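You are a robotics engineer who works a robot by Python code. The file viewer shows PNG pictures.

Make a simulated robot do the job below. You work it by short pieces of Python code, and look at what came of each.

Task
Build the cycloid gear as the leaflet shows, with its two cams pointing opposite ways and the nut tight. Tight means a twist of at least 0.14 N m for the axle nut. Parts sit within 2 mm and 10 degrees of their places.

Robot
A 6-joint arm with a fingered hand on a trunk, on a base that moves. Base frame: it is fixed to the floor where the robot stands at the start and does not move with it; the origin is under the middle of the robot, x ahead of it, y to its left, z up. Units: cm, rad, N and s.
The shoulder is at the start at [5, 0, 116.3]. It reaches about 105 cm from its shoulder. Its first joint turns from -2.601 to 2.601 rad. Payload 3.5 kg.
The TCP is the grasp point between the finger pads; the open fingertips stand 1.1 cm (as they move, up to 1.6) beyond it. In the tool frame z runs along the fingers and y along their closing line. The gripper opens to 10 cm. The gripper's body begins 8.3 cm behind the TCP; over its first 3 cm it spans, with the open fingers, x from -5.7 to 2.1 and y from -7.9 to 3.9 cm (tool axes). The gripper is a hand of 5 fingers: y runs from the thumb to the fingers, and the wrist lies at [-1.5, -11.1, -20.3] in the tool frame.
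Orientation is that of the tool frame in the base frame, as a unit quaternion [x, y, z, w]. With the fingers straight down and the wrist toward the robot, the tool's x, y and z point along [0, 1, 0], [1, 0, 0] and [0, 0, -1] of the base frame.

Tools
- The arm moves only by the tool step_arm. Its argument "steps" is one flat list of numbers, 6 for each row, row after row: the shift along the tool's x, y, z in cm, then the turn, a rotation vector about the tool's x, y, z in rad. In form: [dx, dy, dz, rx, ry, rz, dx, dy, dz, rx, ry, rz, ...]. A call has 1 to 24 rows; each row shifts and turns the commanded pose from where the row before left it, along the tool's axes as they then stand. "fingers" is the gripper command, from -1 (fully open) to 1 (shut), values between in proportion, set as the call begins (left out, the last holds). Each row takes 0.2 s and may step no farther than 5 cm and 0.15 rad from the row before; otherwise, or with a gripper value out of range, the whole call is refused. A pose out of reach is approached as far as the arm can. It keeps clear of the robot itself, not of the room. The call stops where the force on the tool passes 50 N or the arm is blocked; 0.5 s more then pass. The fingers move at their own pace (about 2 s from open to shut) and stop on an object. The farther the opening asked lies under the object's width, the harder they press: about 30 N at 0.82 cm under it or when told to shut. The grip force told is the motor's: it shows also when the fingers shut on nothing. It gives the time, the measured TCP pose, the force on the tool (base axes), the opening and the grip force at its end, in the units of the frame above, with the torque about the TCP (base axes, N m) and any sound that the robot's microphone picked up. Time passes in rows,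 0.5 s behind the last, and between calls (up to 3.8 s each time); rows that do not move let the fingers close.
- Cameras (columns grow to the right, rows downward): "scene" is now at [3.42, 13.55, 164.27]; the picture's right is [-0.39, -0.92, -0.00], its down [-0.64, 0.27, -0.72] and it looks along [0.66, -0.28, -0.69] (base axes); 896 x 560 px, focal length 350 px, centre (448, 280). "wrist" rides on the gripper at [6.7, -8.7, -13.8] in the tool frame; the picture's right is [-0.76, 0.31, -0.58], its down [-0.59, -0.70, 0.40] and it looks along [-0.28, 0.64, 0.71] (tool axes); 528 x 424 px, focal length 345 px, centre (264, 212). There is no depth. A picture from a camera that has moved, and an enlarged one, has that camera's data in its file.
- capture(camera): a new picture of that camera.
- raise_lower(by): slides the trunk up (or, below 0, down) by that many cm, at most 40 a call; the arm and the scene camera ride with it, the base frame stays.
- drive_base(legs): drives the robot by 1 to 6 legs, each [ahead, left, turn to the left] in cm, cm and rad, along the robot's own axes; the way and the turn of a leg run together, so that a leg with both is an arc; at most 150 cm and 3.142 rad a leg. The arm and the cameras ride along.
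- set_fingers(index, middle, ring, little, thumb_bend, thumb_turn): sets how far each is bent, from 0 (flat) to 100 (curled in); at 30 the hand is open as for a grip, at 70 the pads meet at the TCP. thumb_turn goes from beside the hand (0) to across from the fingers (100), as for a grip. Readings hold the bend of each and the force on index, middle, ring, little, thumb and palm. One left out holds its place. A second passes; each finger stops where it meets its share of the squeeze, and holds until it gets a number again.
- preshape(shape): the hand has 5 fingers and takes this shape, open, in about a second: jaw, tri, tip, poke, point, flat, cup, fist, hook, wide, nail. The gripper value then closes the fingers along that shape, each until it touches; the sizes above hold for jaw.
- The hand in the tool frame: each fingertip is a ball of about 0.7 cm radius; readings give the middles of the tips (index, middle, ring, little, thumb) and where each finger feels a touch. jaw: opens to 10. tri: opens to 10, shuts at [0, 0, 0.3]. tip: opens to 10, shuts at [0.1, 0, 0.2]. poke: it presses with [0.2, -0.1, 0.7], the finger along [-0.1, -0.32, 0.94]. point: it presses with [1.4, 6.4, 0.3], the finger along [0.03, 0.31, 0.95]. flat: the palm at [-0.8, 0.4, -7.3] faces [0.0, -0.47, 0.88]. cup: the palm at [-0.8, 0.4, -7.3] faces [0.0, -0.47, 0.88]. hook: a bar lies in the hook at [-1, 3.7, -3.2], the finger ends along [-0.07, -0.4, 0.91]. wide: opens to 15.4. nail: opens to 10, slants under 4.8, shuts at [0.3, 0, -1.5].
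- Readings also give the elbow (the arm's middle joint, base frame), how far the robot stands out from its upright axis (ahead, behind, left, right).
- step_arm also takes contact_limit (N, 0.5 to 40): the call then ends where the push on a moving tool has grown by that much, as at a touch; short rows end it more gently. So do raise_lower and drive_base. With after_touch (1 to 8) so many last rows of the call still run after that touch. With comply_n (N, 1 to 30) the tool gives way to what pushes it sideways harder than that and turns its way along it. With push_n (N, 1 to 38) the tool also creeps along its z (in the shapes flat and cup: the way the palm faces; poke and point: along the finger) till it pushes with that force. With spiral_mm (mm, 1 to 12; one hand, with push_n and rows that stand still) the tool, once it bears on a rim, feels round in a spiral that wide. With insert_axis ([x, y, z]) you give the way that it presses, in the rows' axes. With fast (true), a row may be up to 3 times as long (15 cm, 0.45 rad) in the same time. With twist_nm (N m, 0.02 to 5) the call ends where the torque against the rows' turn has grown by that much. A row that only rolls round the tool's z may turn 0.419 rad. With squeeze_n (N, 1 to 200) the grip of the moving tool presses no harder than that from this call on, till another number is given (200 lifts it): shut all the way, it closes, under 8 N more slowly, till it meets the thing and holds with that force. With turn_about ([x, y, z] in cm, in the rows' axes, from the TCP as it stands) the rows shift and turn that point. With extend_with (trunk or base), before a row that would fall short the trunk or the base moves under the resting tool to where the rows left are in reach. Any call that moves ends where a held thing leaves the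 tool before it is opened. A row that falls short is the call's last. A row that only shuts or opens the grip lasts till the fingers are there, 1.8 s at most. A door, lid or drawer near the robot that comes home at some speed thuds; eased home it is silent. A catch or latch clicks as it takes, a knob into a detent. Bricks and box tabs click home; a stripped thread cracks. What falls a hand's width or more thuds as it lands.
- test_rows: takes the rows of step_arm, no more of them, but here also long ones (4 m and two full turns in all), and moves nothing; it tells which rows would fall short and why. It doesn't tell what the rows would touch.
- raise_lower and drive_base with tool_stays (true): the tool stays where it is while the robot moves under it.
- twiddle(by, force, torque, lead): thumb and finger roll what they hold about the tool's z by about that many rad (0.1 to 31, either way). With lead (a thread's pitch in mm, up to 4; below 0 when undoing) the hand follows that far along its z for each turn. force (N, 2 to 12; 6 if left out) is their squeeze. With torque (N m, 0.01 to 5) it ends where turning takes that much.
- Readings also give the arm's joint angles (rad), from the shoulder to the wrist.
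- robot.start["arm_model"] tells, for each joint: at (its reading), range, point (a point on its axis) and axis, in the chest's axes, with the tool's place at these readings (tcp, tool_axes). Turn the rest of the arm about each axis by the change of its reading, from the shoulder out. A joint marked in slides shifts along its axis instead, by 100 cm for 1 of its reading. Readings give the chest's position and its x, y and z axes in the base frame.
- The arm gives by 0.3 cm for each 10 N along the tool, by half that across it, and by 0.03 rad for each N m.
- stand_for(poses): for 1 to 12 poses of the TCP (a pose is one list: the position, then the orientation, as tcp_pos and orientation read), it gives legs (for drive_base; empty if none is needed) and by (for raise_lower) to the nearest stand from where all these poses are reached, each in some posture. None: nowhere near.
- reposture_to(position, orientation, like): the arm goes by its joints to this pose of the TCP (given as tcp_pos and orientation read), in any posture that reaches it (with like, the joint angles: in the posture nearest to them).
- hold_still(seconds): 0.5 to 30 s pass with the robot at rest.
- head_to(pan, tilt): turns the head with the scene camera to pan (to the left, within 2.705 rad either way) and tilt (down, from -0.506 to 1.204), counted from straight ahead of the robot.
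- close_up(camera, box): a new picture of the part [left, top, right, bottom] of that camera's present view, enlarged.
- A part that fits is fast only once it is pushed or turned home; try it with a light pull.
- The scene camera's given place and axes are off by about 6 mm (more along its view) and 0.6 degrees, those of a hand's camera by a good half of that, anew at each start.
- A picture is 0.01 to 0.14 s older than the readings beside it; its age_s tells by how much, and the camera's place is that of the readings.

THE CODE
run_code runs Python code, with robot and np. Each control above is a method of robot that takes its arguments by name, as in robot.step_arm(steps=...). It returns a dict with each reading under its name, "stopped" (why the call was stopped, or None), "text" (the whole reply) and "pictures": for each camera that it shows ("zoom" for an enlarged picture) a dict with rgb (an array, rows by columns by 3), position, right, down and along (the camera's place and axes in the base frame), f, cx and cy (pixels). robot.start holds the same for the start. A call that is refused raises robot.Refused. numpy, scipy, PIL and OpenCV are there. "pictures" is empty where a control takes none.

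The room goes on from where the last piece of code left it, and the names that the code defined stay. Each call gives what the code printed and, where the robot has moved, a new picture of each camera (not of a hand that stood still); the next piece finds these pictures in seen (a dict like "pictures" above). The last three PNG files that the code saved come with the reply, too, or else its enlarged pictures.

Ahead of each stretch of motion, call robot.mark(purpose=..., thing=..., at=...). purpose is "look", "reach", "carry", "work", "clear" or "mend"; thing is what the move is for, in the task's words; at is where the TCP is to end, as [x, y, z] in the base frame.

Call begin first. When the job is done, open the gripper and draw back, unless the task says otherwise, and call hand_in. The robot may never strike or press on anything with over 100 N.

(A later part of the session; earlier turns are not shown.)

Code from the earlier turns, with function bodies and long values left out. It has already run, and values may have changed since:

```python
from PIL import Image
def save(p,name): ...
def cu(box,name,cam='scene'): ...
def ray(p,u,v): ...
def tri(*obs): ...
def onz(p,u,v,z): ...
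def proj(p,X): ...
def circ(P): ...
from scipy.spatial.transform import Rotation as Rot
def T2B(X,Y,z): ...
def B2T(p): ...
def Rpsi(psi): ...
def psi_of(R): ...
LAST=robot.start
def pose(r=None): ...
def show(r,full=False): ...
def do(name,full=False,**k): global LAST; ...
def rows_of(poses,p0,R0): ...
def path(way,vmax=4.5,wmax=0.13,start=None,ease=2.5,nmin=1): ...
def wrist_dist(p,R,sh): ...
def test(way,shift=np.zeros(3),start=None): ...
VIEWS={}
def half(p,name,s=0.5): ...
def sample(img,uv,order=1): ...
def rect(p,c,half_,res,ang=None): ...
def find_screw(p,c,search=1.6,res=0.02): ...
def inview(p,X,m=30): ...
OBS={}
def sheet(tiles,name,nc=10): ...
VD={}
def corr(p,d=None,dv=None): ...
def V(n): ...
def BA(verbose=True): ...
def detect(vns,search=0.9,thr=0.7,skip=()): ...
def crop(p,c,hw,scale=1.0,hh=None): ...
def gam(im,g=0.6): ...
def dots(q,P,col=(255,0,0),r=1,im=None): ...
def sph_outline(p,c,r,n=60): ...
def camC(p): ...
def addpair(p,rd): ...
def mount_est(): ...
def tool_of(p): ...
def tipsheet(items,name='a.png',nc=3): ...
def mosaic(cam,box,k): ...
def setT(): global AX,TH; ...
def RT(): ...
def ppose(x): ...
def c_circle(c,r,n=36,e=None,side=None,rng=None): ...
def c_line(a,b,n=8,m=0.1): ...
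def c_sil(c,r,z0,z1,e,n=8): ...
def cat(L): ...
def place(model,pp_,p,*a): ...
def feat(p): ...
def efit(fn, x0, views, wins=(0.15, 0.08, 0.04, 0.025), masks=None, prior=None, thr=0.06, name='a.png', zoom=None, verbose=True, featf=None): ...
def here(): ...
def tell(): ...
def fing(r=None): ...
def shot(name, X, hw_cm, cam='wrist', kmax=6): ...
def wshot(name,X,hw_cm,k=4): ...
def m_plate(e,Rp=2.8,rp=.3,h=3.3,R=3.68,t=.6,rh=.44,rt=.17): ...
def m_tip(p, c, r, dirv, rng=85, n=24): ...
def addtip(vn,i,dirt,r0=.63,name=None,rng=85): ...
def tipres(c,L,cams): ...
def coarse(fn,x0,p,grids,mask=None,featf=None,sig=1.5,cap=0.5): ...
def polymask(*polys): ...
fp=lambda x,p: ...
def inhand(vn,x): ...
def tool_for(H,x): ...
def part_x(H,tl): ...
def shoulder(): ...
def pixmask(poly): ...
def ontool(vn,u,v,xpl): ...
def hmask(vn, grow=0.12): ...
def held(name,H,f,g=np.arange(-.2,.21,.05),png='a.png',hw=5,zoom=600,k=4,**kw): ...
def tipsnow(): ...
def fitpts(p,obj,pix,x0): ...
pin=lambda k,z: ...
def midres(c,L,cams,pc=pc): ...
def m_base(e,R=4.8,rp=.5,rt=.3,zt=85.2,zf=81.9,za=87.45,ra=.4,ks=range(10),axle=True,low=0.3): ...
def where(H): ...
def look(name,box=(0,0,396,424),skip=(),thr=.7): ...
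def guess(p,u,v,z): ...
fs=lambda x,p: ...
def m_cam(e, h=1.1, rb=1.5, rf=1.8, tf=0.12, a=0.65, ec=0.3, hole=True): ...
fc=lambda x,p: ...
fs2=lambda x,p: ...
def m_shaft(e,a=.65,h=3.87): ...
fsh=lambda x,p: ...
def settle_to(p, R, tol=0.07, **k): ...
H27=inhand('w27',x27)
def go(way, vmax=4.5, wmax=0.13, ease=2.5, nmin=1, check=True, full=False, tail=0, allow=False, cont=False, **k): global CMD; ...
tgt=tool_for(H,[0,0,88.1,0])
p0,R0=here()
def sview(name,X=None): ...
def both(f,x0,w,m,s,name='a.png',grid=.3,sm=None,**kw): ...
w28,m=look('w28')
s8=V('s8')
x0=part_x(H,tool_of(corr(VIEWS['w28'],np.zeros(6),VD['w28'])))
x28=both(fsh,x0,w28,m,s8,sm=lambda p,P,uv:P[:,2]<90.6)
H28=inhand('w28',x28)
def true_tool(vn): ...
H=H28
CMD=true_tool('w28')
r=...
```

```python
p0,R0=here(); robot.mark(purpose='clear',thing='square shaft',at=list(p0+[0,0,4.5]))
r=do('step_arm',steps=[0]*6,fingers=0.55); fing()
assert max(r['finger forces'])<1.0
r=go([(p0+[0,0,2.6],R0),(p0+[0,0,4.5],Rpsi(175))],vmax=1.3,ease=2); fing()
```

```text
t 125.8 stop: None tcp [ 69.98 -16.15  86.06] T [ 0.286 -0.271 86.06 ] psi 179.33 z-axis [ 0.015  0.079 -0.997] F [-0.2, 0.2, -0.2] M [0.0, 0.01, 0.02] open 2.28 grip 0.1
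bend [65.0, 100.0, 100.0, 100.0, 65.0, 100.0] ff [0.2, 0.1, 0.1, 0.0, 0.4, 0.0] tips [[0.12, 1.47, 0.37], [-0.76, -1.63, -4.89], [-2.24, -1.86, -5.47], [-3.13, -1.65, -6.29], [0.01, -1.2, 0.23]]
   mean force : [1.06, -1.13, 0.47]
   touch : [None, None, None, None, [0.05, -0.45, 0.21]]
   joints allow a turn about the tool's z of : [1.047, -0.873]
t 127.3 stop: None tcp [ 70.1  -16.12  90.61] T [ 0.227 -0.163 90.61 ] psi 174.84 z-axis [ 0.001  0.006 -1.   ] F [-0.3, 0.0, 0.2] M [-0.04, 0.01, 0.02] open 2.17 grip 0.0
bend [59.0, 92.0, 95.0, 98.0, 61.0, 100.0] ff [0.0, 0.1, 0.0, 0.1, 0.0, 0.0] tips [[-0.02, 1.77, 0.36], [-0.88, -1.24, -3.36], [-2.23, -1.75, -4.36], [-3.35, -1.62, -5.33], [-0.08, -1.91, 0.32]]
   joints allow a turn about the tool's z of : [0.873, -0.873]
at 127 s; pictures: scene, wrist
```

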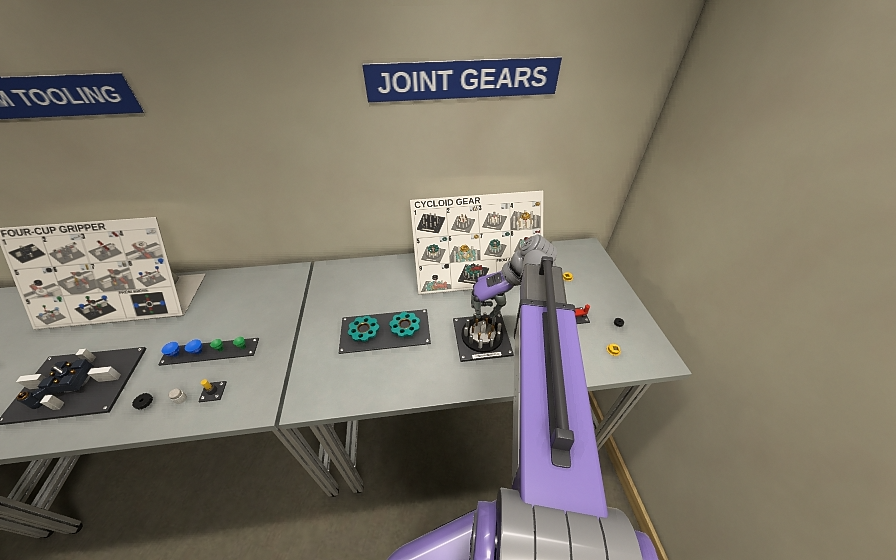

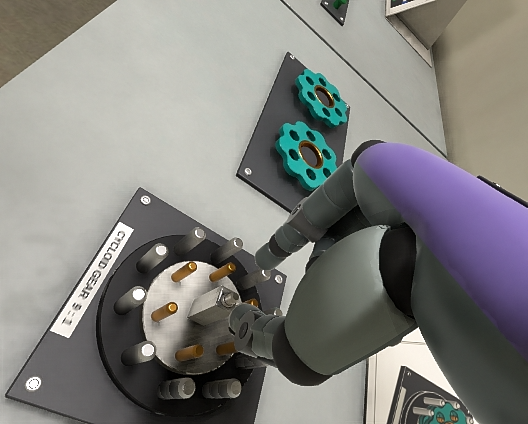

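```python
s9=sview('s9'); w29,m=look('w29'); s9=V('s9')
xSh=efit(fsh,[0,0,82.72,0],[w29,s9],wins=(.12,.08,.05,.04),masks=[m,lambda p,P,uv:P[:,2]<86.0])
xP=efit(fp,[0,0,82.03,-2.5],[w29],wins=(.1,.06,.04,.03),masks=[m],name='b.png',zoom=600)
```

```text
s9 marks ['bBL', 'bBR', 'bFR', 'bFL', 'dBR', 'dFR', 'cFR']
  view shift [-0.    -0.    -0.005] [-0.001  0.004  0.002]
w29 marks ['bBL', 'bFR', 'bFL', 'dFR']
  view shift [ 0.009 -0.016 -0.012] [-0.012  0.023  0.035]
  pts 96 matched 83 inliers 77 rms mm 0.076
  pts 96 matched 68 inliers 60 rms mm 0.151
  x [-0.032 -0.039 82.794  0.632] 
  sd [0.005 0.006 0.018 0.29 ]
  pts 226 matched 159 inliers 150 rms mm 0.115
  x [ 0.009 -0.009 81.988 -2.472] 
  sd [0.009 0.008 0.022 0.106]
at 127 s; pictures: a.png, b.png
```

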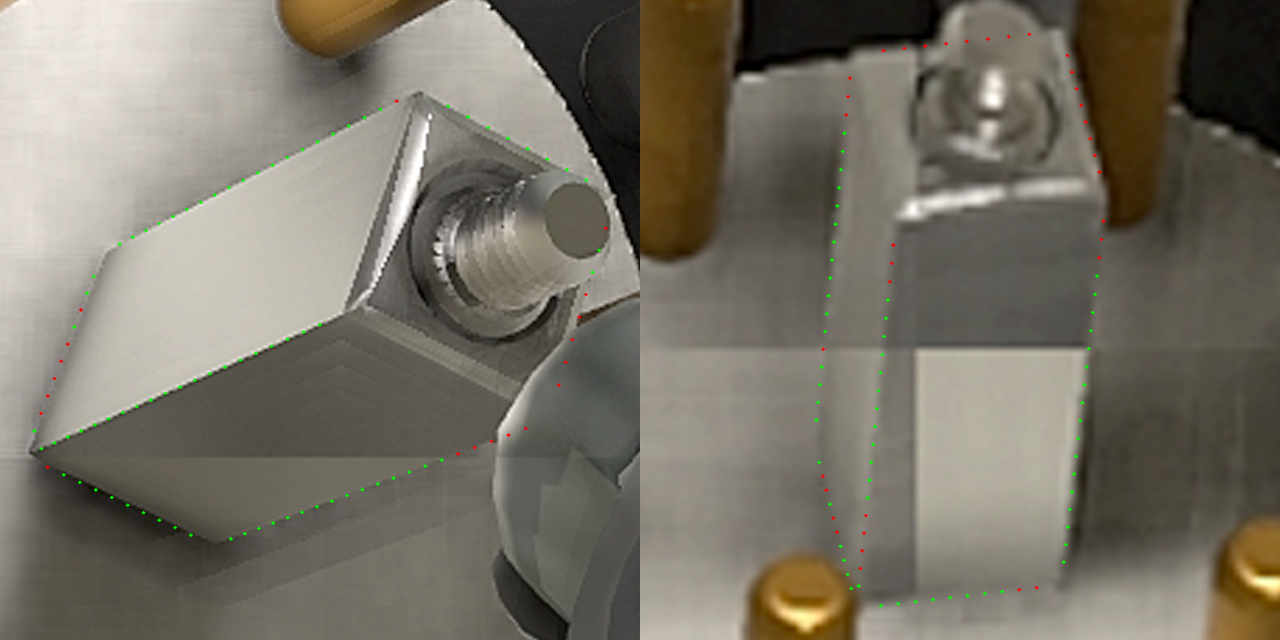

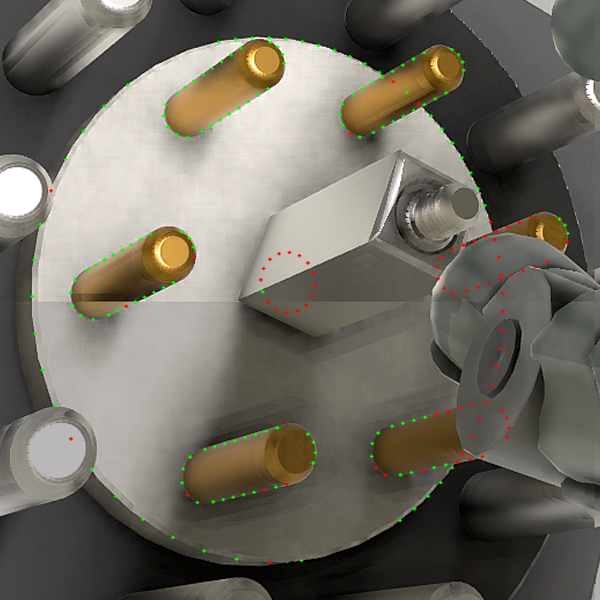

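```python
th=-0.23; Sh=T2B(19,-57.6,0)[:2]; ctr=Sh-5.04*np.array([np.cos(th),np.sin(th)]); d=ctr-np.array(LAST['chest position'][:2])
A=np.array([[np.sin(th)/th,-(1-np.cos(th))/th],[(1-np.cos(th))/th,np.sin(th)/th]]); v=np.linalg.solve(A,d); print(d,v)
robot.mark(purpose='reach',thing='first cam',at=list(T2B(34.02,20.95,81.2)))
r=do('drive_base',legs=[[float(v[0]),float(v[1]),th]],full=True); print('shoulder',B2T(shoulder()))
```

```text
[ -8.29  -21.468] [ -5.784 -22.326]
t 129.1 stop: None tcp [ 55.9  -49.72  90.63] T [36.329 -5.343 90.63 ] psi 161.76 z-axis [ 0.002  0.008 -1.   ] F [0.0, -0.3, 0.4] M [0.0, -0.03, -0.03] open 2.21 grip 0.0
time_s: 129.1
tcp_pos: [55.9, -49.72, 90.63]
orientation: [0.284, 0.959, 0.004, 0.0]
wrist_force: [0.0, -0.3, 0.4]
moment: [0.0, -0.03, -0.03]
opening: 2.21
finger_force: 0.0
shape: tip
bend: [59.0, 91.0, 94.0, 96.0, 61.0, 100.0]
finger forces: [0.0, 0.1, 0.1, 0.0, 0.1, 0.1]
fingertips: [[-0.02, 1.77, 0.36], [-0.92, -1.22, -3.23], [-2.32, -1.72, -4.13], [-3.3, -1.61, -4.89], [-0.08, -1.91, 0.32]]
joint angles: [0.548, 1.477, 0.0, 0.101, 0.639, -1.618, -1.787]
elbow: [44.04, -52.96, 111.74]
trunk travel left (down, up): [-65.8, 5.2]
robot x, y, heading: [4.96, -18.25, -0.225]
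stands out: [63.5, 34.0, 31.6, 36.5]
chest position: [4.92, -18.31, 116.21]
chest axes: [[0.9739, -0.2269, -0.0007], [0.2269, 0.9739, -0.0007], [0.0009, 0.0005, 1.0]]
head pan, tilt: [-0.394, 0.766]
shoulder [ 18.791 -57.603 116.206]
at 129 s; pictures: scene, wrist
```

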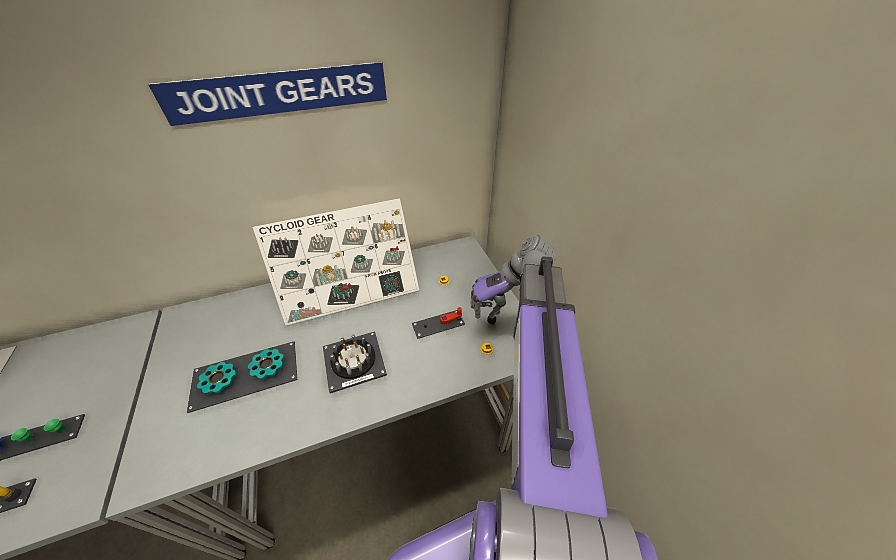

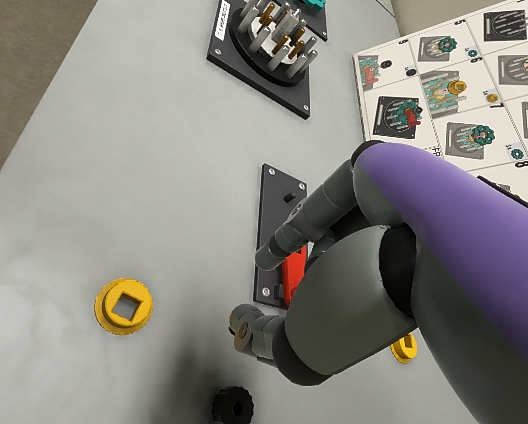

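```python
VIEWS['s10']=mosaic('scene',[170,250,554,410],7); detect(['s10'],thr=.75); print([k[1] for k in OBS if k[0]=='s10'])
w30,m=look('w30',(0,0,528,424)); BA(); setT(); w30=V('w30'); s10=V('s10'); print(VD['s10'][:3],np.degrees(VD['s10'][3:]))
fc2=lambda x,p:place(m_cam,ppose(x[:4]),p,*x[4:])
xA=efit(fc2,[36.3,-9.34,80.0,164.8,1.0,1.46,1.9,.08,.68,.3],[w30,s10,V('w1')],wins=(.15,.1,.06,.04),zoom=480)
q=crop(w30,proj(w30,T2B(36,-9.3,80.5)),150,3); save(q,'b.png')
q=crop(w30,proj(w30,T2B(41.6,-.3,80.7)),130,3); Image.fromarray(gam(q['rgb'],.5)).save('c.png')
```

```text
['bBL', 'bBR', 'bFR', 'bFL', 'dBL', 'dBR', 'dFR', 'dFL', 'cBL', 'cFL', 'cFR']
w30 marks ['bBR', 'bFR', 'cBL', 'cFL', 'cFR']
  view shift [-0.036 -0.025 -0.014] [ 0.027 -0.015  0.005]
cost 47.70912747491436 355
wrist [-0.084 -0.225 -0.144] [ 0.093 -0.03   0.021] +- [0.03  0.029 0.041] [0.048 0.048 0.044]
scene [ 0.579 -0.03   1.142] [-0.504 -0.621 -0.292] +- [0.077 0.112 0.084] [0.058 0.041 0.036]
base ctr [ 70.322 -15.956  81.084] side 13.180575448934862 ang -104.70652358630191 z d,c 80.68435608397108 80.68646565710225 sd [0.032 0.024 0.046]
[ 0.014 -0.007  0.006] [0.01  0.02  0.022]
  pts 104 matched 103 inliers 94 rms mm 0.102
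  pts 104 matched 100 inliers 95 rms mm 0.125
  pts 104 matched 75 inliers 36 rms mm 0.214
  x [ 36.242  -9.245  79.815 164.913   1.194   1.46    1.885   0.28    0.684   0.3  ] 
  sd [0.007 0.007 0.055 0.71  0.055 0.007 0.007 0.067 0.006 0.009]
at 129 s; pictures: a.png, b.png, c.png
```

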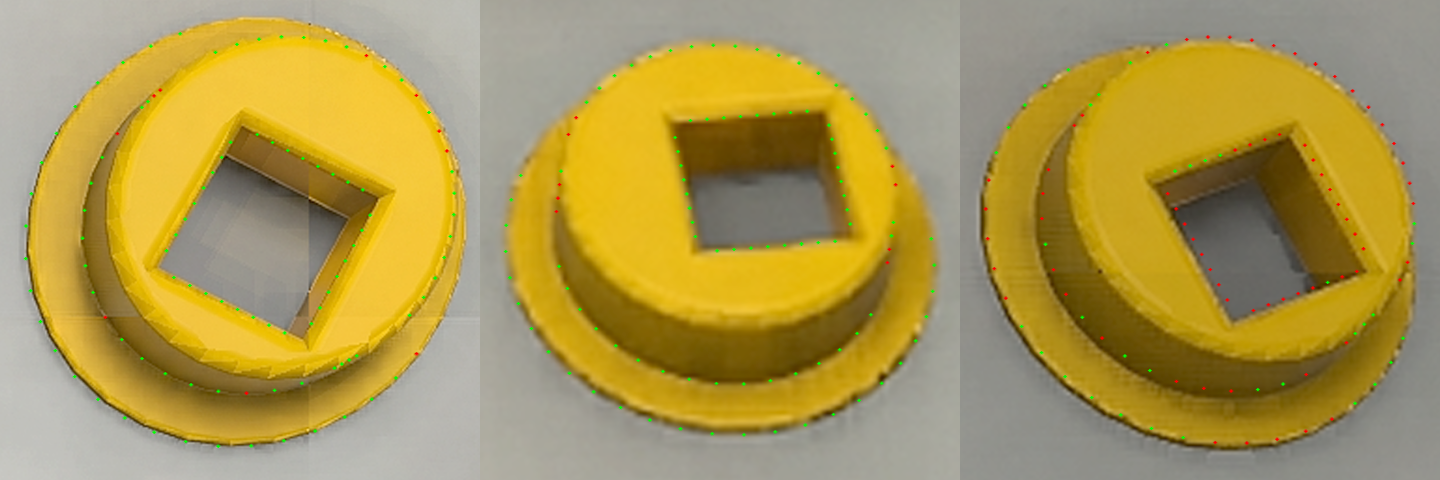

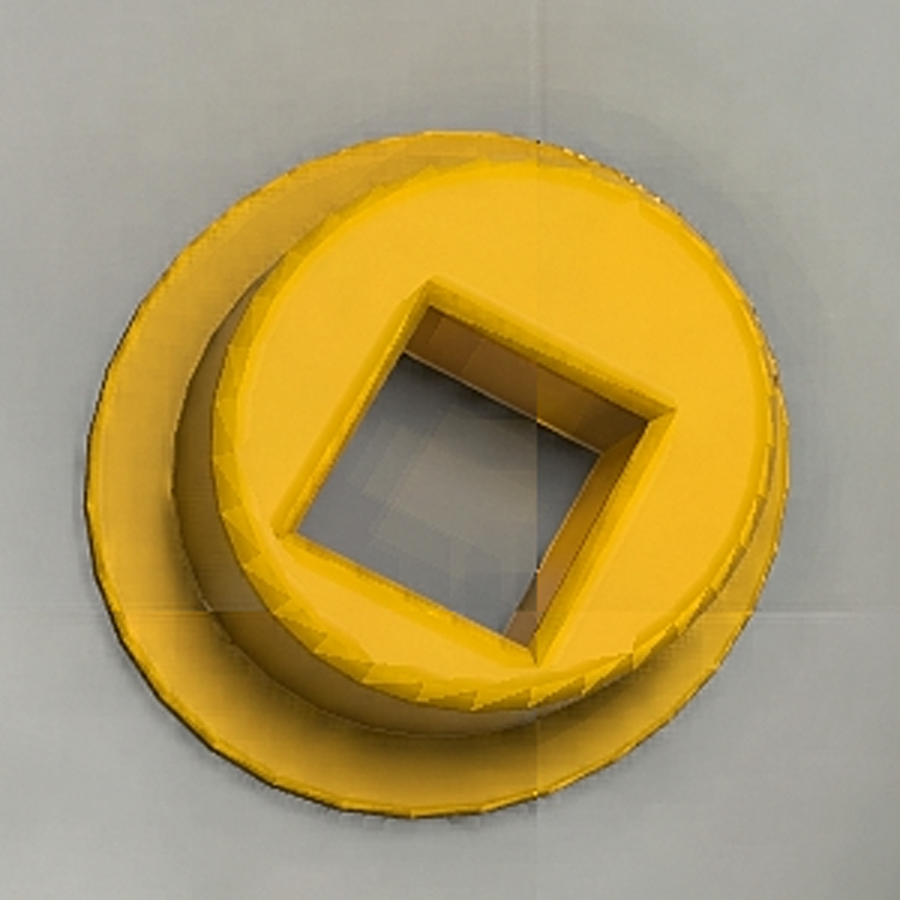

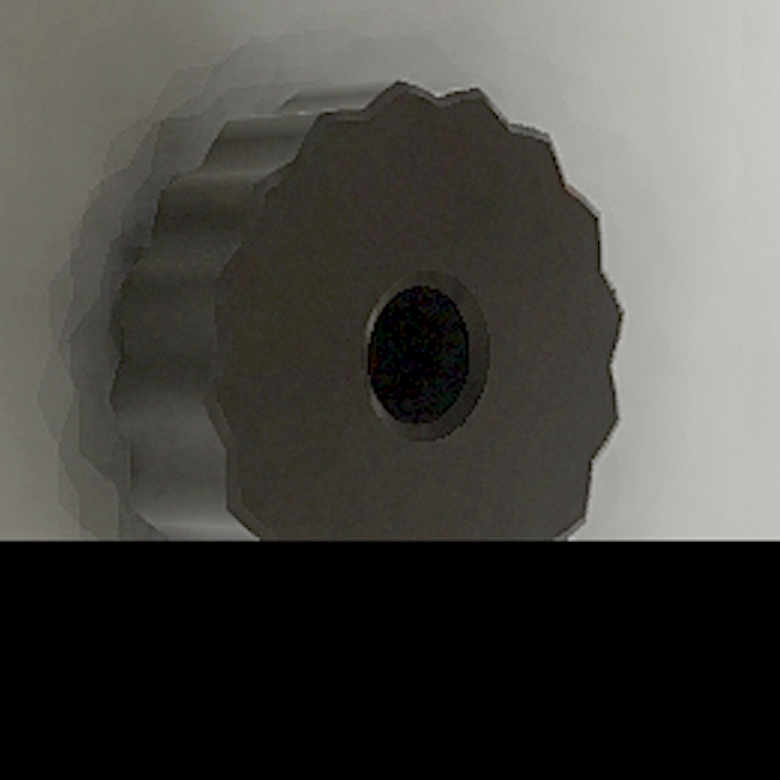

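```python
def m_cam(e,h=1.0,rb=1.46,rf=1.89,tf=.09,a=.684,ec=.3,hole=True):
    el=np.degrees(np.arctan2(e[2],np.hypot(e[0],e[1])))
    L=[c_circle([ec,0,h],rb,22,e,'far',80),c_circle([ec,0,h],rb,14,e,'near',65),c_circle([ec,0,tf*.6],rf,40,e,'near',125 if el>55 else 105),c_circle([ec,0,tf],rb,16,e,'near',65)]
    C=np.array([[a,a],[-a,a],[-a,-a],[a,-a]])
    if hole: L+=[c_line([*C[i],h],[*C[(i+1)%4],h],12,.1) for i in range(4)]
    return cat(L)
fcam=lambda x,p:place(m_cam,ppose(x),p)
xA=efit(fcam,[36.24,-9.25,80.0,164.9],[w30,s10],wins=(.1,.06,.04),name=None)
xB=efit(fcam,[33.72,20.95,80.0,2.1],[V('w2'),s10],wins=(.15,.1,.06),zoom=480)
def cam_grip(x,psi,z,off=(0,-0.08)):
    o,Ro=ppose(x); c=o+Ro@[.3,0,0]; R=Rpsi(psi); return np.r_[c[:2],z]-R@np.array([off[0],off[1],0]),R
psiB=146+xB[3]-0.6; gB=cam_grip(xB,psiB,82.9)
r=go([(T2B(35.3,7,88.8),Rpsi(153)),(gB[0]+RT()@[.2,-2,1.5],gB[1]),gB],vmax=3.3,ease=3,fingers=0.05); fing()
```

```text
pts 140 matched 139 inliers 126 rms mm 0.098
  pts 140 matched 136 inliers 125 rms mm 0.156
  x [ 36.243  -9.244  79.996 165.246] 
  sd [0.004 0.005 0.011 0.598]
  pts 140 matched 140 inliers 115 rms mm 0.165
  pts 140 matched 140 inliers 124 rms mm 0.193
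  x [33.66  20.889 80.008  1.514] 
  sd [0.011 0.016 0.014 0.906]
t 132.5 stop: None tcp [ 81.85 -54.15  83.01] T [34.014 20.849 83.01 ] psi 147.07 z-axis [ 0.006 -0.001 -1.   ] F [-0.1, -1.0, 1.1] M [0.02, -0.03, -0.01] open 4.52 grip 0.0
bend [51.0, 91.0, 94.0, 96.0, 53.0, 100.0] ff [0.0, 0.0, 0.0, 0.1, 0.0, 0.0] tips [[-0.03, 3.05, 0.42], [-0.92, -1.22, -3.23], [-2.32, -1.72, -4.13], [-3.3, -1.61, -4.89], [0.07, -3.16, 0.25]]
   joints allow a turn about the tool's z of : [2.793, -0.175]
at 133 s; pictures: scene, wrist, a.png
```

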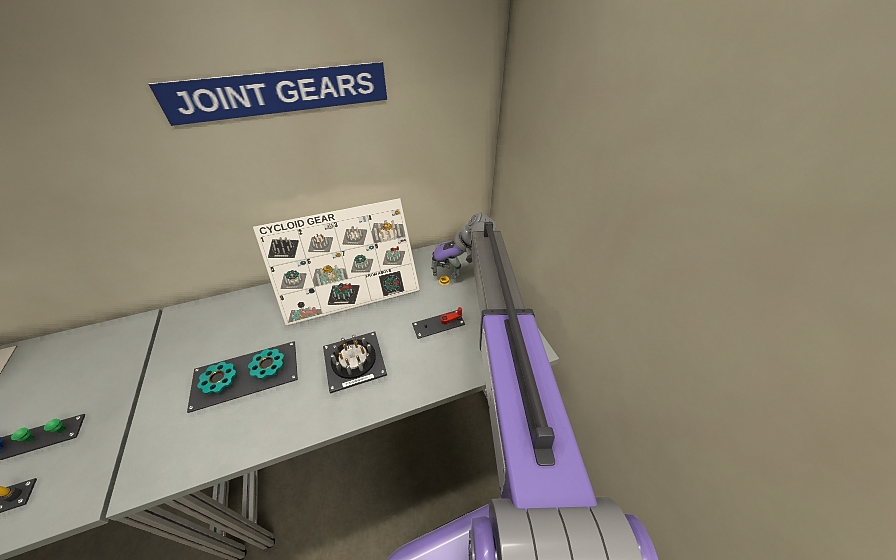

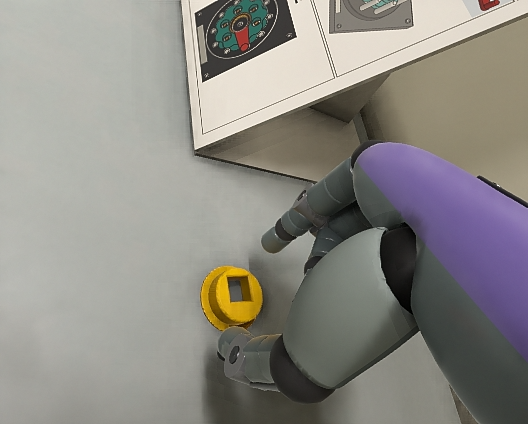

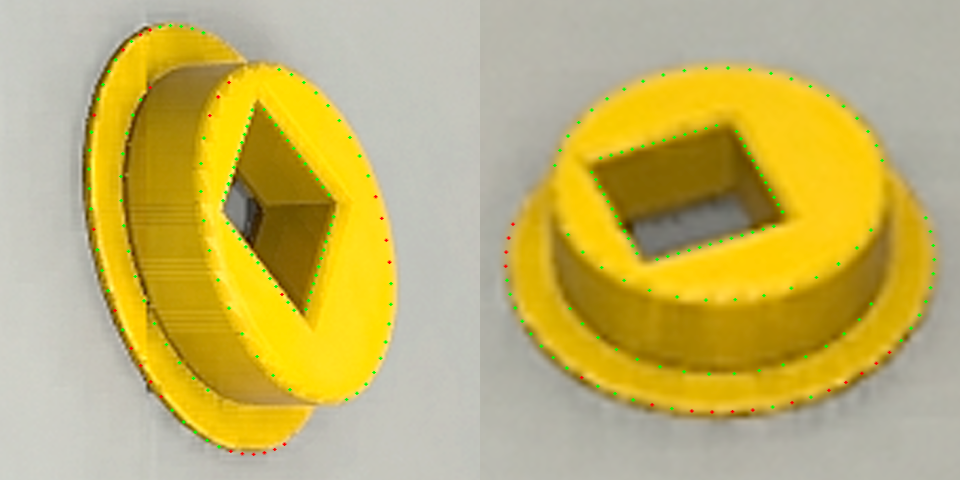

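```python
tell(); w31=wshot('w31',T2B(34,21,80.5),2.4); m=hmask('w31')
x31=efit(fcam,coarse(fcam,xB,w31,[(0,np.arange(-.3,.31,.05)),(1,np.arange(-.3,.31,.05))],m),[w31],wins=(.08,.06,.04,.03),masks=[m],zoom=700); Hc=inhand('w31',x31); print('centre in hand',Hc[0]+Hc[1]@[.3,0,0]); print(tipsnow())
```

```text
tool T [33.959 21.007 82.961] psi 147.14 z-axis(T) deg [-0.113  0.25 ]
  pts 140 matched 123 inliers 110 rms mm 0.107
  x [33.742 20.852 80.175  1.322] 
  sd [0.014 0.032 0.053 0.776]
centre in hand [ 0.087 -0.162  2.786]
[[ 0.025  2.842  0.372]
 [-0.813 -1.423 -3.243]
 [-2.18  -1.854 -4.141]
 [-3.171 -1.806 -4.938]
 [ 0.102 -3.319  0.248]]
at 133 s; pictures: scene, wrist, a.png
```

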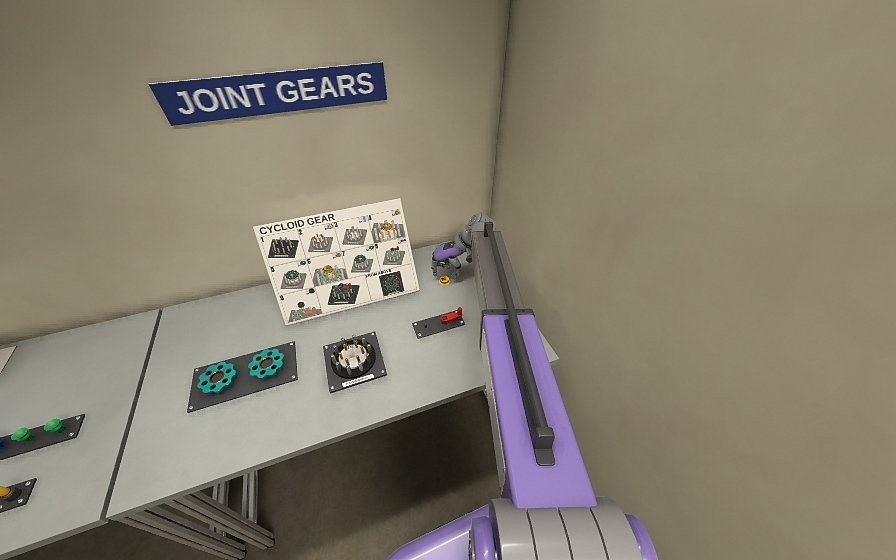

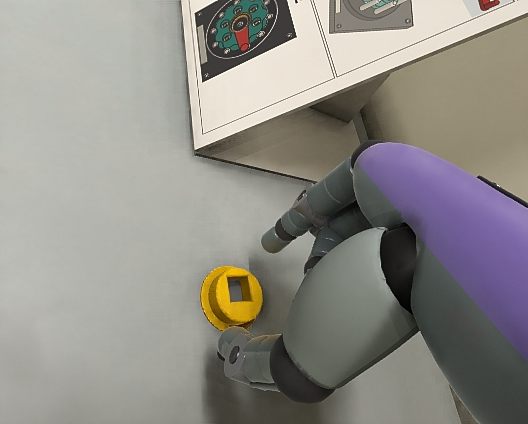

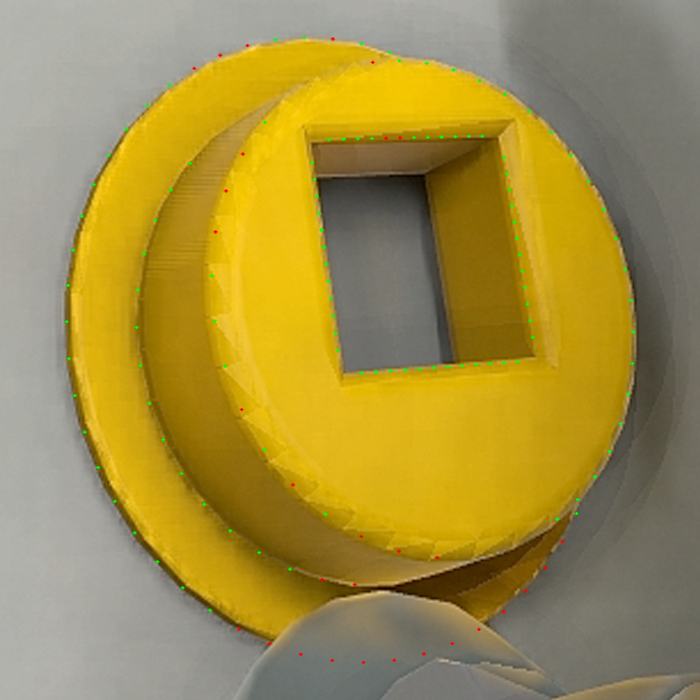

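```python
def m_cam(e,h=1.0,c=.1,rb=1.47,rf=1.9,tf=.1,a=.684,ci=.1,ec=.3,hole=True):
    el=np.degrees(np.arctan2(e[2]-h,np.hypot(e[0],e[1])))
    P,T=c_circle([ec,0,h-c],rb,22,e,'far',85); d=e-P; n=(P-[ec,0,h-c])/rb; hid=(d*n).sum(1)+d[:,2]<0   # chamfer faces away: the top edge is the outline
    P[hid]+=(-n[hid]+[0,0,1])*c
    L=[(P,T),c_circle([ec,0,h-c],rb,14,e,'near',65),c_circle([ec,0,tf],rf,14,e,'near',60) if 0 else c_circle([ec,0,0],rf,24,e,'near',70),c_circle([ec,0,tf],rb,16,e,'near',65),c_sil(np.array([ec,0]),rb,tf+.1,h-c-.1,e,4)]
    b=np.arctan2(e[1],e[0]-ec); aa=b+np.radians(np.r_[95:125:5,-95:-125:-5]); L.append((np.c_[ec+rf*np.cos(aa),rf*np.sin(aa),0*aa+tf],np.c_[-np.sin(aa),np.cos(aa),0*aa]))
    C=np.array([[a,a],[-a,a],[-a,-a],[a,-a]]); N=np.array([[0,1],[-1,0],[0,-1],[1,0]])
    if hole:
        for i in range(4):
            P,T=c_line([*C[i],h-ci],[*C[(i+1)%4],h-ci],12,.1); n=np.r_[N[i],0]; d=e-P; hid=(d@n)>d[:,2]; P[hid]+=(n+[0,0,1])*ci; L.append((P,T))
    return cat(L)
def f2(x,p):
    i=[id(q) for q in vs].index(id(p)); return place(m_cam,ppose([x[3*i],x[3*i+1],80.0,x[3*i+2]]),p,*x[9:])
vs=[w31,w30,V('w2')]
xx=efit(f2,[33.7,20.9,1.4,36.24,-9.25,165.2,33.7,20.9,1.4,1.0,.1,1.47,1.9,.1,.684,.1],vs,wins=(.1,.06,.04,.025),masks=[m,None,None],zoom=520)
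```

```text
pts 144 matched 131 inliers 125 rms mm 0.096
  pts 144 matched 138 inliers 138 rms mm 0.089
  pts 144 matched 144 inliers 135 rms mm 0.112
  x [ 33.712  20.941   1.881  36.248  -9.248 164.518  33.625  20.879   1.663   1.132   0.114   1.481   1.876   0.148   0.681   0.094] 
  sd [0.005 0.008 0.595 0.005 0.005 0.635 0.011 0.012 1.204 0.042 0.045 0.004 0.006 0.015 0.003 0.042]
at 133 s; pictures: a.png
```

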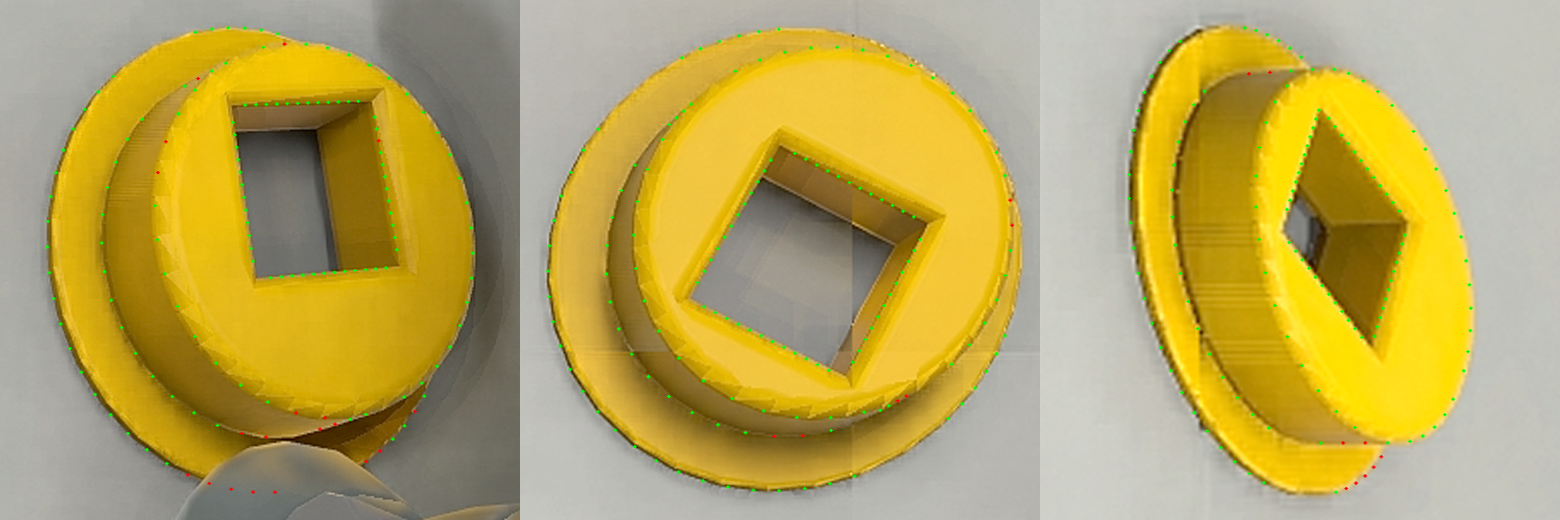

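```python
CD=(1.11,.13,1.48,1.88,.13,.682,.08)
fcam=lambda x,p:place(m_cam,ppose(x),p,*CD)
x31=efit(lambda x,p:fcam([x[0],x[1],80.0,x[2]],p),[33.71,20.94,1.8],[w31],wins=(.06,.04,.03),masks=[m],name=None); x31=np.r_[x31[:2],80.0,x31[2]]
def pitched(R,deg): return R@Rot.from_rotvec([np.radians(deg),0,0]).as_matrix()
def cam_grip(x,psi,z,off=(0,-0.03),pit=2.5):
    o,Ro=ppose(x); c=o+Ro@[.3,0,0]; R=pitched(Rpsi(psi),pit); d=R@np.array([off[0],off[1],.33]); return np.r_[c[:2]-d[:2],z],R
r=go([cam_grip(x31,psiB,81.7),cam_grip(x31,psiB,80.8)],vmax=.3,ease=1,contact_limit=2.5,allow=True,fingers=0.15); fing()
```

```text
pts 144 matched 124 inliers 117 rms mm 0.098
  x [33.71  20.947  1.892] 
  sd [0.004 0.004 0.567]
t 134.8 stop: stopped in row 8: the force on the tool changed by as much as was asked; the commanded pose now lies on the row's line, as far along as the tool got tcp [ 81.67 -54.27  81.14] T [34.176 20.705 81.14 ] psi 146.65 z-axis [-0.028 -0.029 -0.999] F [-0.5, 0.2, 0.6] M [0.03, -0.02, -0.01] open 4.25 grip 0.1
bend [52.0, 91.0, 93.0, 96.0, 52.0, 100.0] ff [1.1, 0.0, 0.0, 0.0, 0.0, 0.1] tips [[-0.03, 2.83, 0.4], [-0.87, -1.1, -3.34], [-2.32, -1.72, -4.13], [-3.3, -1.61, -4.89], [0.0, -2.93, 0.19]]
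   touch : [[0.21, 3.42, 1.12], None, None, None, None]
   joints allow a turn about the tool's z of : [2.793, -0.175]
   stopped in row 8 : the force on the tool changed by as much as was asked; the commanded pose now lies on the row's line, as far along as the tool got
at 135 s; pictures: scene, wrist
```

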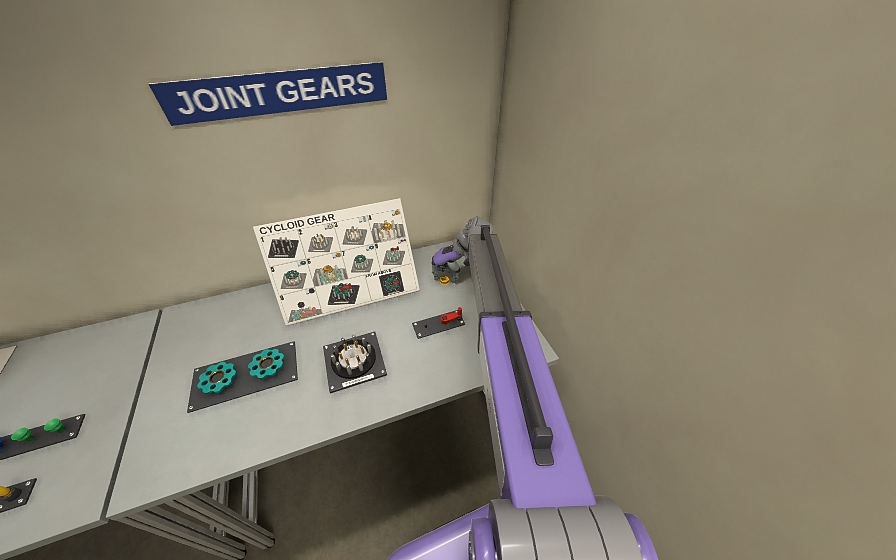

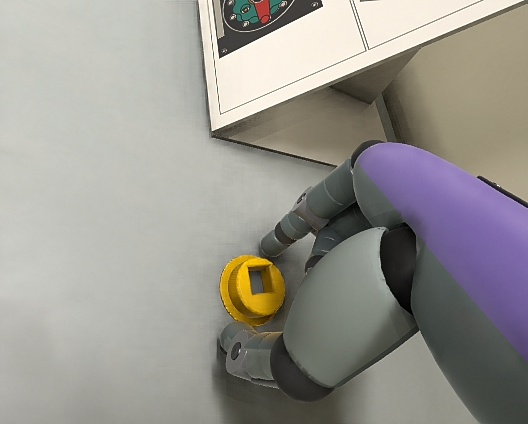

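```python
tell(); w32=wshot('w32',T2B(34,21,80.5),2.4); m=hmask('w32')
fcz=lambda x,p:fcam([x[0],x[1],80.0,x[2]],p)
x32=efit(fcz,coarse(fcz,x31[[0,1,3]],w32,[(0,np.arange(-.3,.31,.05)),(1,np.arange(-.3,.31,.05))],m),[w32],wins=(.08,.06,.04,.03),masks=[m],zoom=600); x32=np.r_[x32[:2],80.0,x32[2]]; Hc=inhand('w32',x32); print('centre of side top edge in hand',Hc[0]+Hc[1]@[.3,0,.98])
```

```text
tool T [34.065 20.726 81.157] psi 146.58 z-axis(T) deg [ 2.067 -1.367]
  pts 144 matched 127 inliers 119 rms mm 0.110
  x [33.794 20.824  2.221] 
  sd [0.004 0.005 0.621]
centre of side top edge in hand [-0.108  0.044  0.175]
at 135 s; pictures: a.png
```

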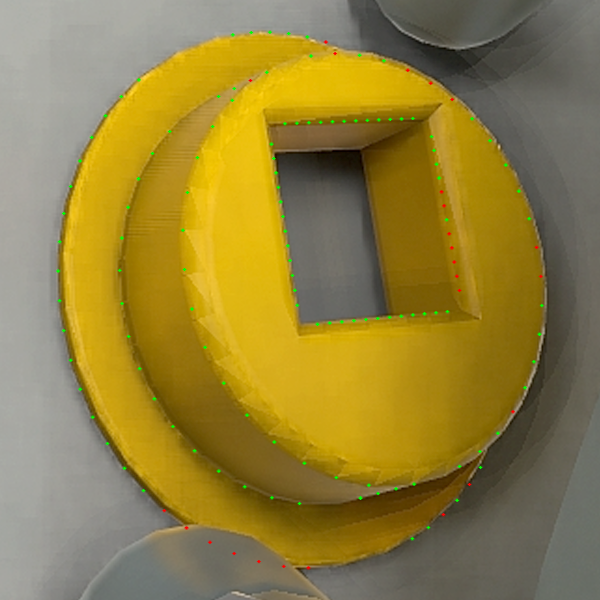

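```python
p0,R0=here(); gq=cam_grip(x32,psiB+.3,p0[2]-.02,off=(-0.02,0.0),pit=0.7)
r=go([gq],vmax=.2,ease=1); 
r=do('step_arm',steps=[0]*6*4,fingers=1,squeeze_n=5,push_n=3); fing()
r=do('step_arm',steps=[0]*6*3,squeeze_n=14,push_n=4); fing(); tell()
w33=wshot('w33',T2B(34,21,80.5),2.4); m=hmask('w33')
x33=efit(fcam,coarse(fcam,np.r_[x32,0,0],w33,[(0,np.arange(-.4,.41,.05)),(1,np.arange(-.4,.41,.05))],m),[w33],wins=(.08,.06,.04,.03),masks=[m],zoom=700,prior=lambda x:np.array([(x[2]-80.0)/.02])); Hc=inhand('w33',x33); print('centre of side top edge in hand',Hc[0]+Hc[1]@[.3,0,.98])
```

```text
t 135.7 stop: None tcp [ 81.73 -54.43  81.21] T [34.316 20.804 81.21 ] psi 147.07 z-axis [-0.017 -0.008 -1.   ] F [0.4, -0.4, -0.2] M [0.01, 0.04, -0.02] open 4.22 grip 0.0
t 138.1 stop: None tcp [ 81.85 -54.27  81.21] T [34.13  20.879 81.21 ] psi 147.07 z-axis [-0.017 -0.01  -1.   ] F [-0.5, -1.6, 2.8] M [-0.05, 0.03, 0.01] open 2.34 grip 4.9
bend [60.0, 100.0, 100.0, 100.0, 59.0, 100.0] ff [5.7, 0.1, 0.1, 0.0, 8.4, 0.1] tips [[0.12, 1.85, 0.38], [-0.92, -1.47, -4.64], [-2.3, -1.95, -5.2], [-3.19, -1.71, -5.98], [-0.02, -2.21, 0.31]]
   mean force : [-0.08, -0.2, 3.13]
   touch : [[-0.05, 1.25, 0.4], None, None, None, [0.2, -1.92, 0.67]]
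   joints allow a turn about the tool's z of : [2.793, -0.175]
t 138.9 stop: None tcp [ 81.8  -54.29  81.19] T [34.162 20.836 81.19 ] psi 147.07 z-axis [-0.017 -0.01  -1.   ] F [0.4, -0.4, 3.3] M [-0.05, 0.04, 0.01] open 2.5 grip 13.7
bend [61.0, 100.0, 100.0, 100.0, 59.0, 100.0] ff [13.4, 0.0, 0.0, 0.2, 16.2, 0.0] tips [[-0.01, 1.7, 0.37], [-0.8, -1.52, -4.86], [-2.19, -1.87, -5.35], [-3.15, -1.7, -6.24], [-0.02, -2.21, 0.31]]
   mean force : [-0.1, -0.52, 3.68]
   touch : [[0.04, 1.29, 0.4], None, None, None, [0.1, -1.83, 0.39]]
   joints allow a turn about the tool's z of : [2.793, -0.175]
tool T [33.917 20.842 81.057] psi 147.04 z-axis(T) deg [ 0.835 -0.953]
  pts 144 matched 103 inliers 94 rms mm 0.095
  x [33.834 20.718 80.016  2.762  0.662 -1.435] 
  sd [0.016 0.036 0.044 0.742 0.591 0.579]
centre of side top edge in hand [-0.003 -0.225  0.058]
at 139 s; pictures: scene, wrist, a.png
```

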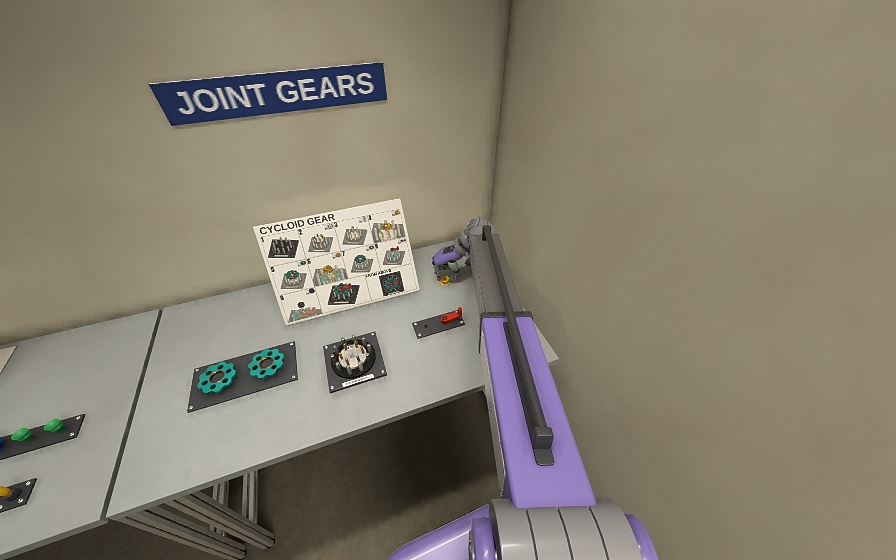

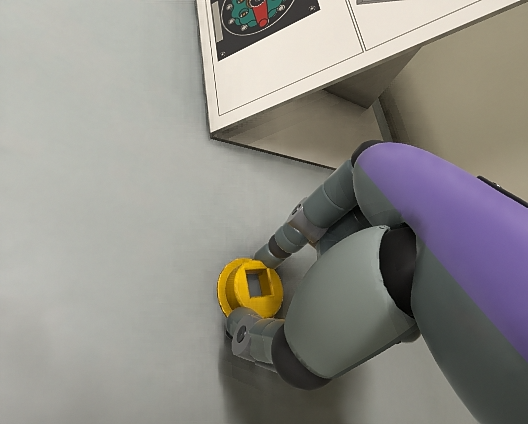

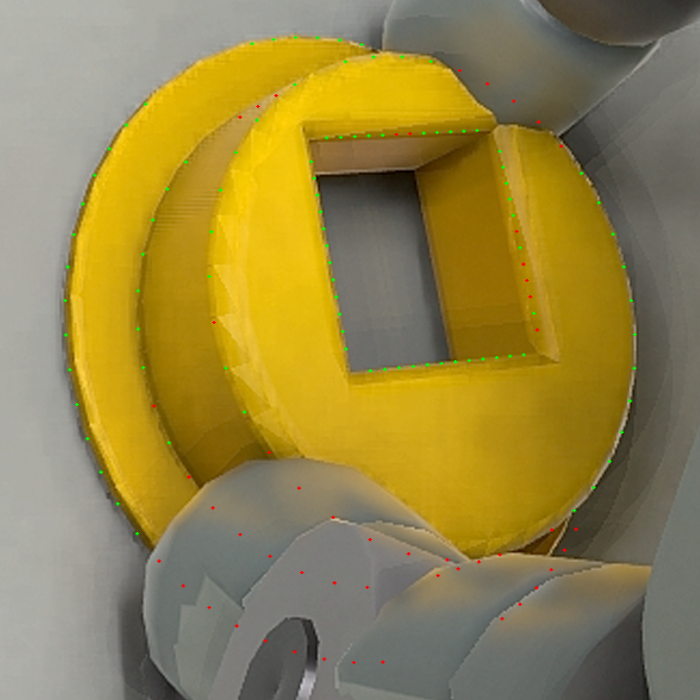

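```python
robot.mark(purpose='carry',thing='first cam',at=list(T2B(0.3,0,84.0)))
r=do('step_arm',steps=[0,0,-0.3,0,0,0,0,0,-0.7,0,0,0]); fing(); assert not r['stopped']
x34,H34=held('w34',Hc,fcam,hw=2.4); print('edge',H34[0]+H34[1]@[.3,0,.98])
```

```text
t 139.8 stop: None tcp [ 81.9  -54.19  81.98] T [34.04  20.907 81.98 ] psi 147.07 z-axis [-0.017 -0.008 -1.   ] F [-0.9, -1.0, 0.3] M [-0.01, -0.01, -0.03] open 2.46 grip 13.3
bend [61.0, 100.0, 100.0, 100.0, 59.0, 100.0] ff [13.7, 0.0, 0.0, 0.1, 13.6, 0.0] tips [[-0.01, 1.7, 0.37], [-0.8, -1.52, -4.86], [-2.25, -1.92, -5.56], [-3.15, -1.7, -6.24], [0.09, -2.16, 0.35]]
   touch : [[0.07, 1.32, 0.39], None, None, None, [0.12, -1.63, 0.27]]
   joints allow a turn about the tool's z of : [2.793, -0.175]
  pts 144 matched 103 inliers 92 rms mm 0.080
  x [33.92  20.676 80.981  1.416  0.627 -1.56 ] 
  sd [0.014 0.032 0.04  0.672 0.474 0.504]
in hand [0.18  0.012 1.038] turn vs before deg [ 0.188 -0.069  1.467]
edge [ 0.041 -0.239  0.054]
at 140 s; pictures: scene, wrist, a.png
```

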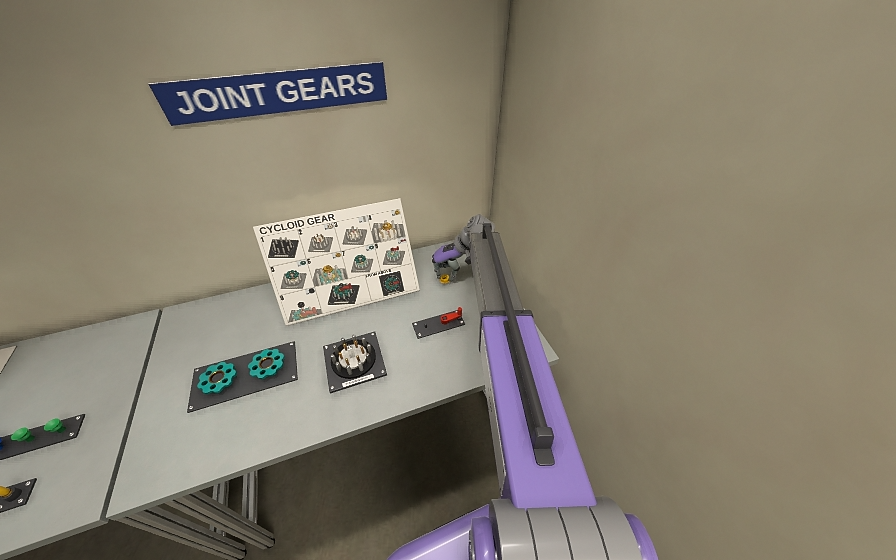

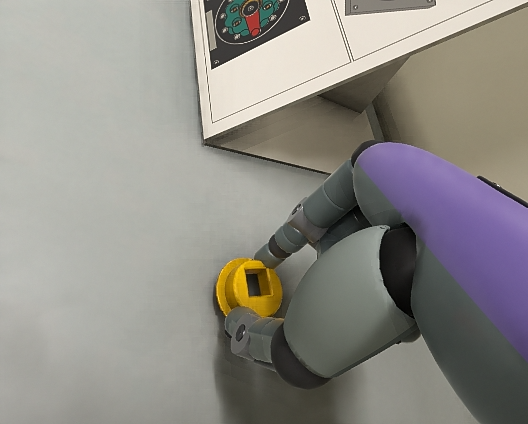

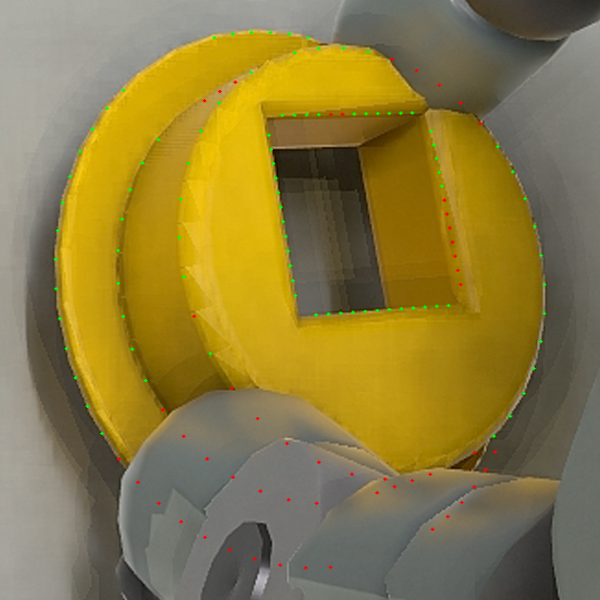

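```python
H=H34; tgt=tool_for(H,[0,0,88.0,0.6]); p0,R0=here()
r=go([(p0+RT()@[0,-.5,2.0],R0),(T2B(29.5,12,88),R0),(tgt[0]+RT()@[7,1.8,.6],tgt[1]),tgt],vmax=3.4,ease=4); fing()
```

```text
t 144.3 stop: None tcp [ 70.34 -16.23  88.95] T [ 0.26   0.087 88.95 ] psi 146.30 z-axis [-0.017  0.016 -1.   ] F [0.4, 0.5, -0.2] M [0.0, 0.02, 0.02] open 2.2 grip 13.8
bend [60.0, 100.0, 100.0, 100.0, 59.0, 100.0] ff [13.8, 0.0, 0.0, 0.0, 13.8, 0.0] tips [[-0.01, 1.7, 0.37], [-0.8, -1.52, -4.86], [-2.32, -1.95, -5.52], [-3.15, -1.7, -6.24], [0.05, -2.1, 0.33]]
   touch : [[0.06, 1.29, 0.41], None, None, None, [0.09, -1.58, 0.26]]
   joints allow a turn about the tool's z of : [3.142, -1.745]
at 144 s; pictures: scene, wrist
```

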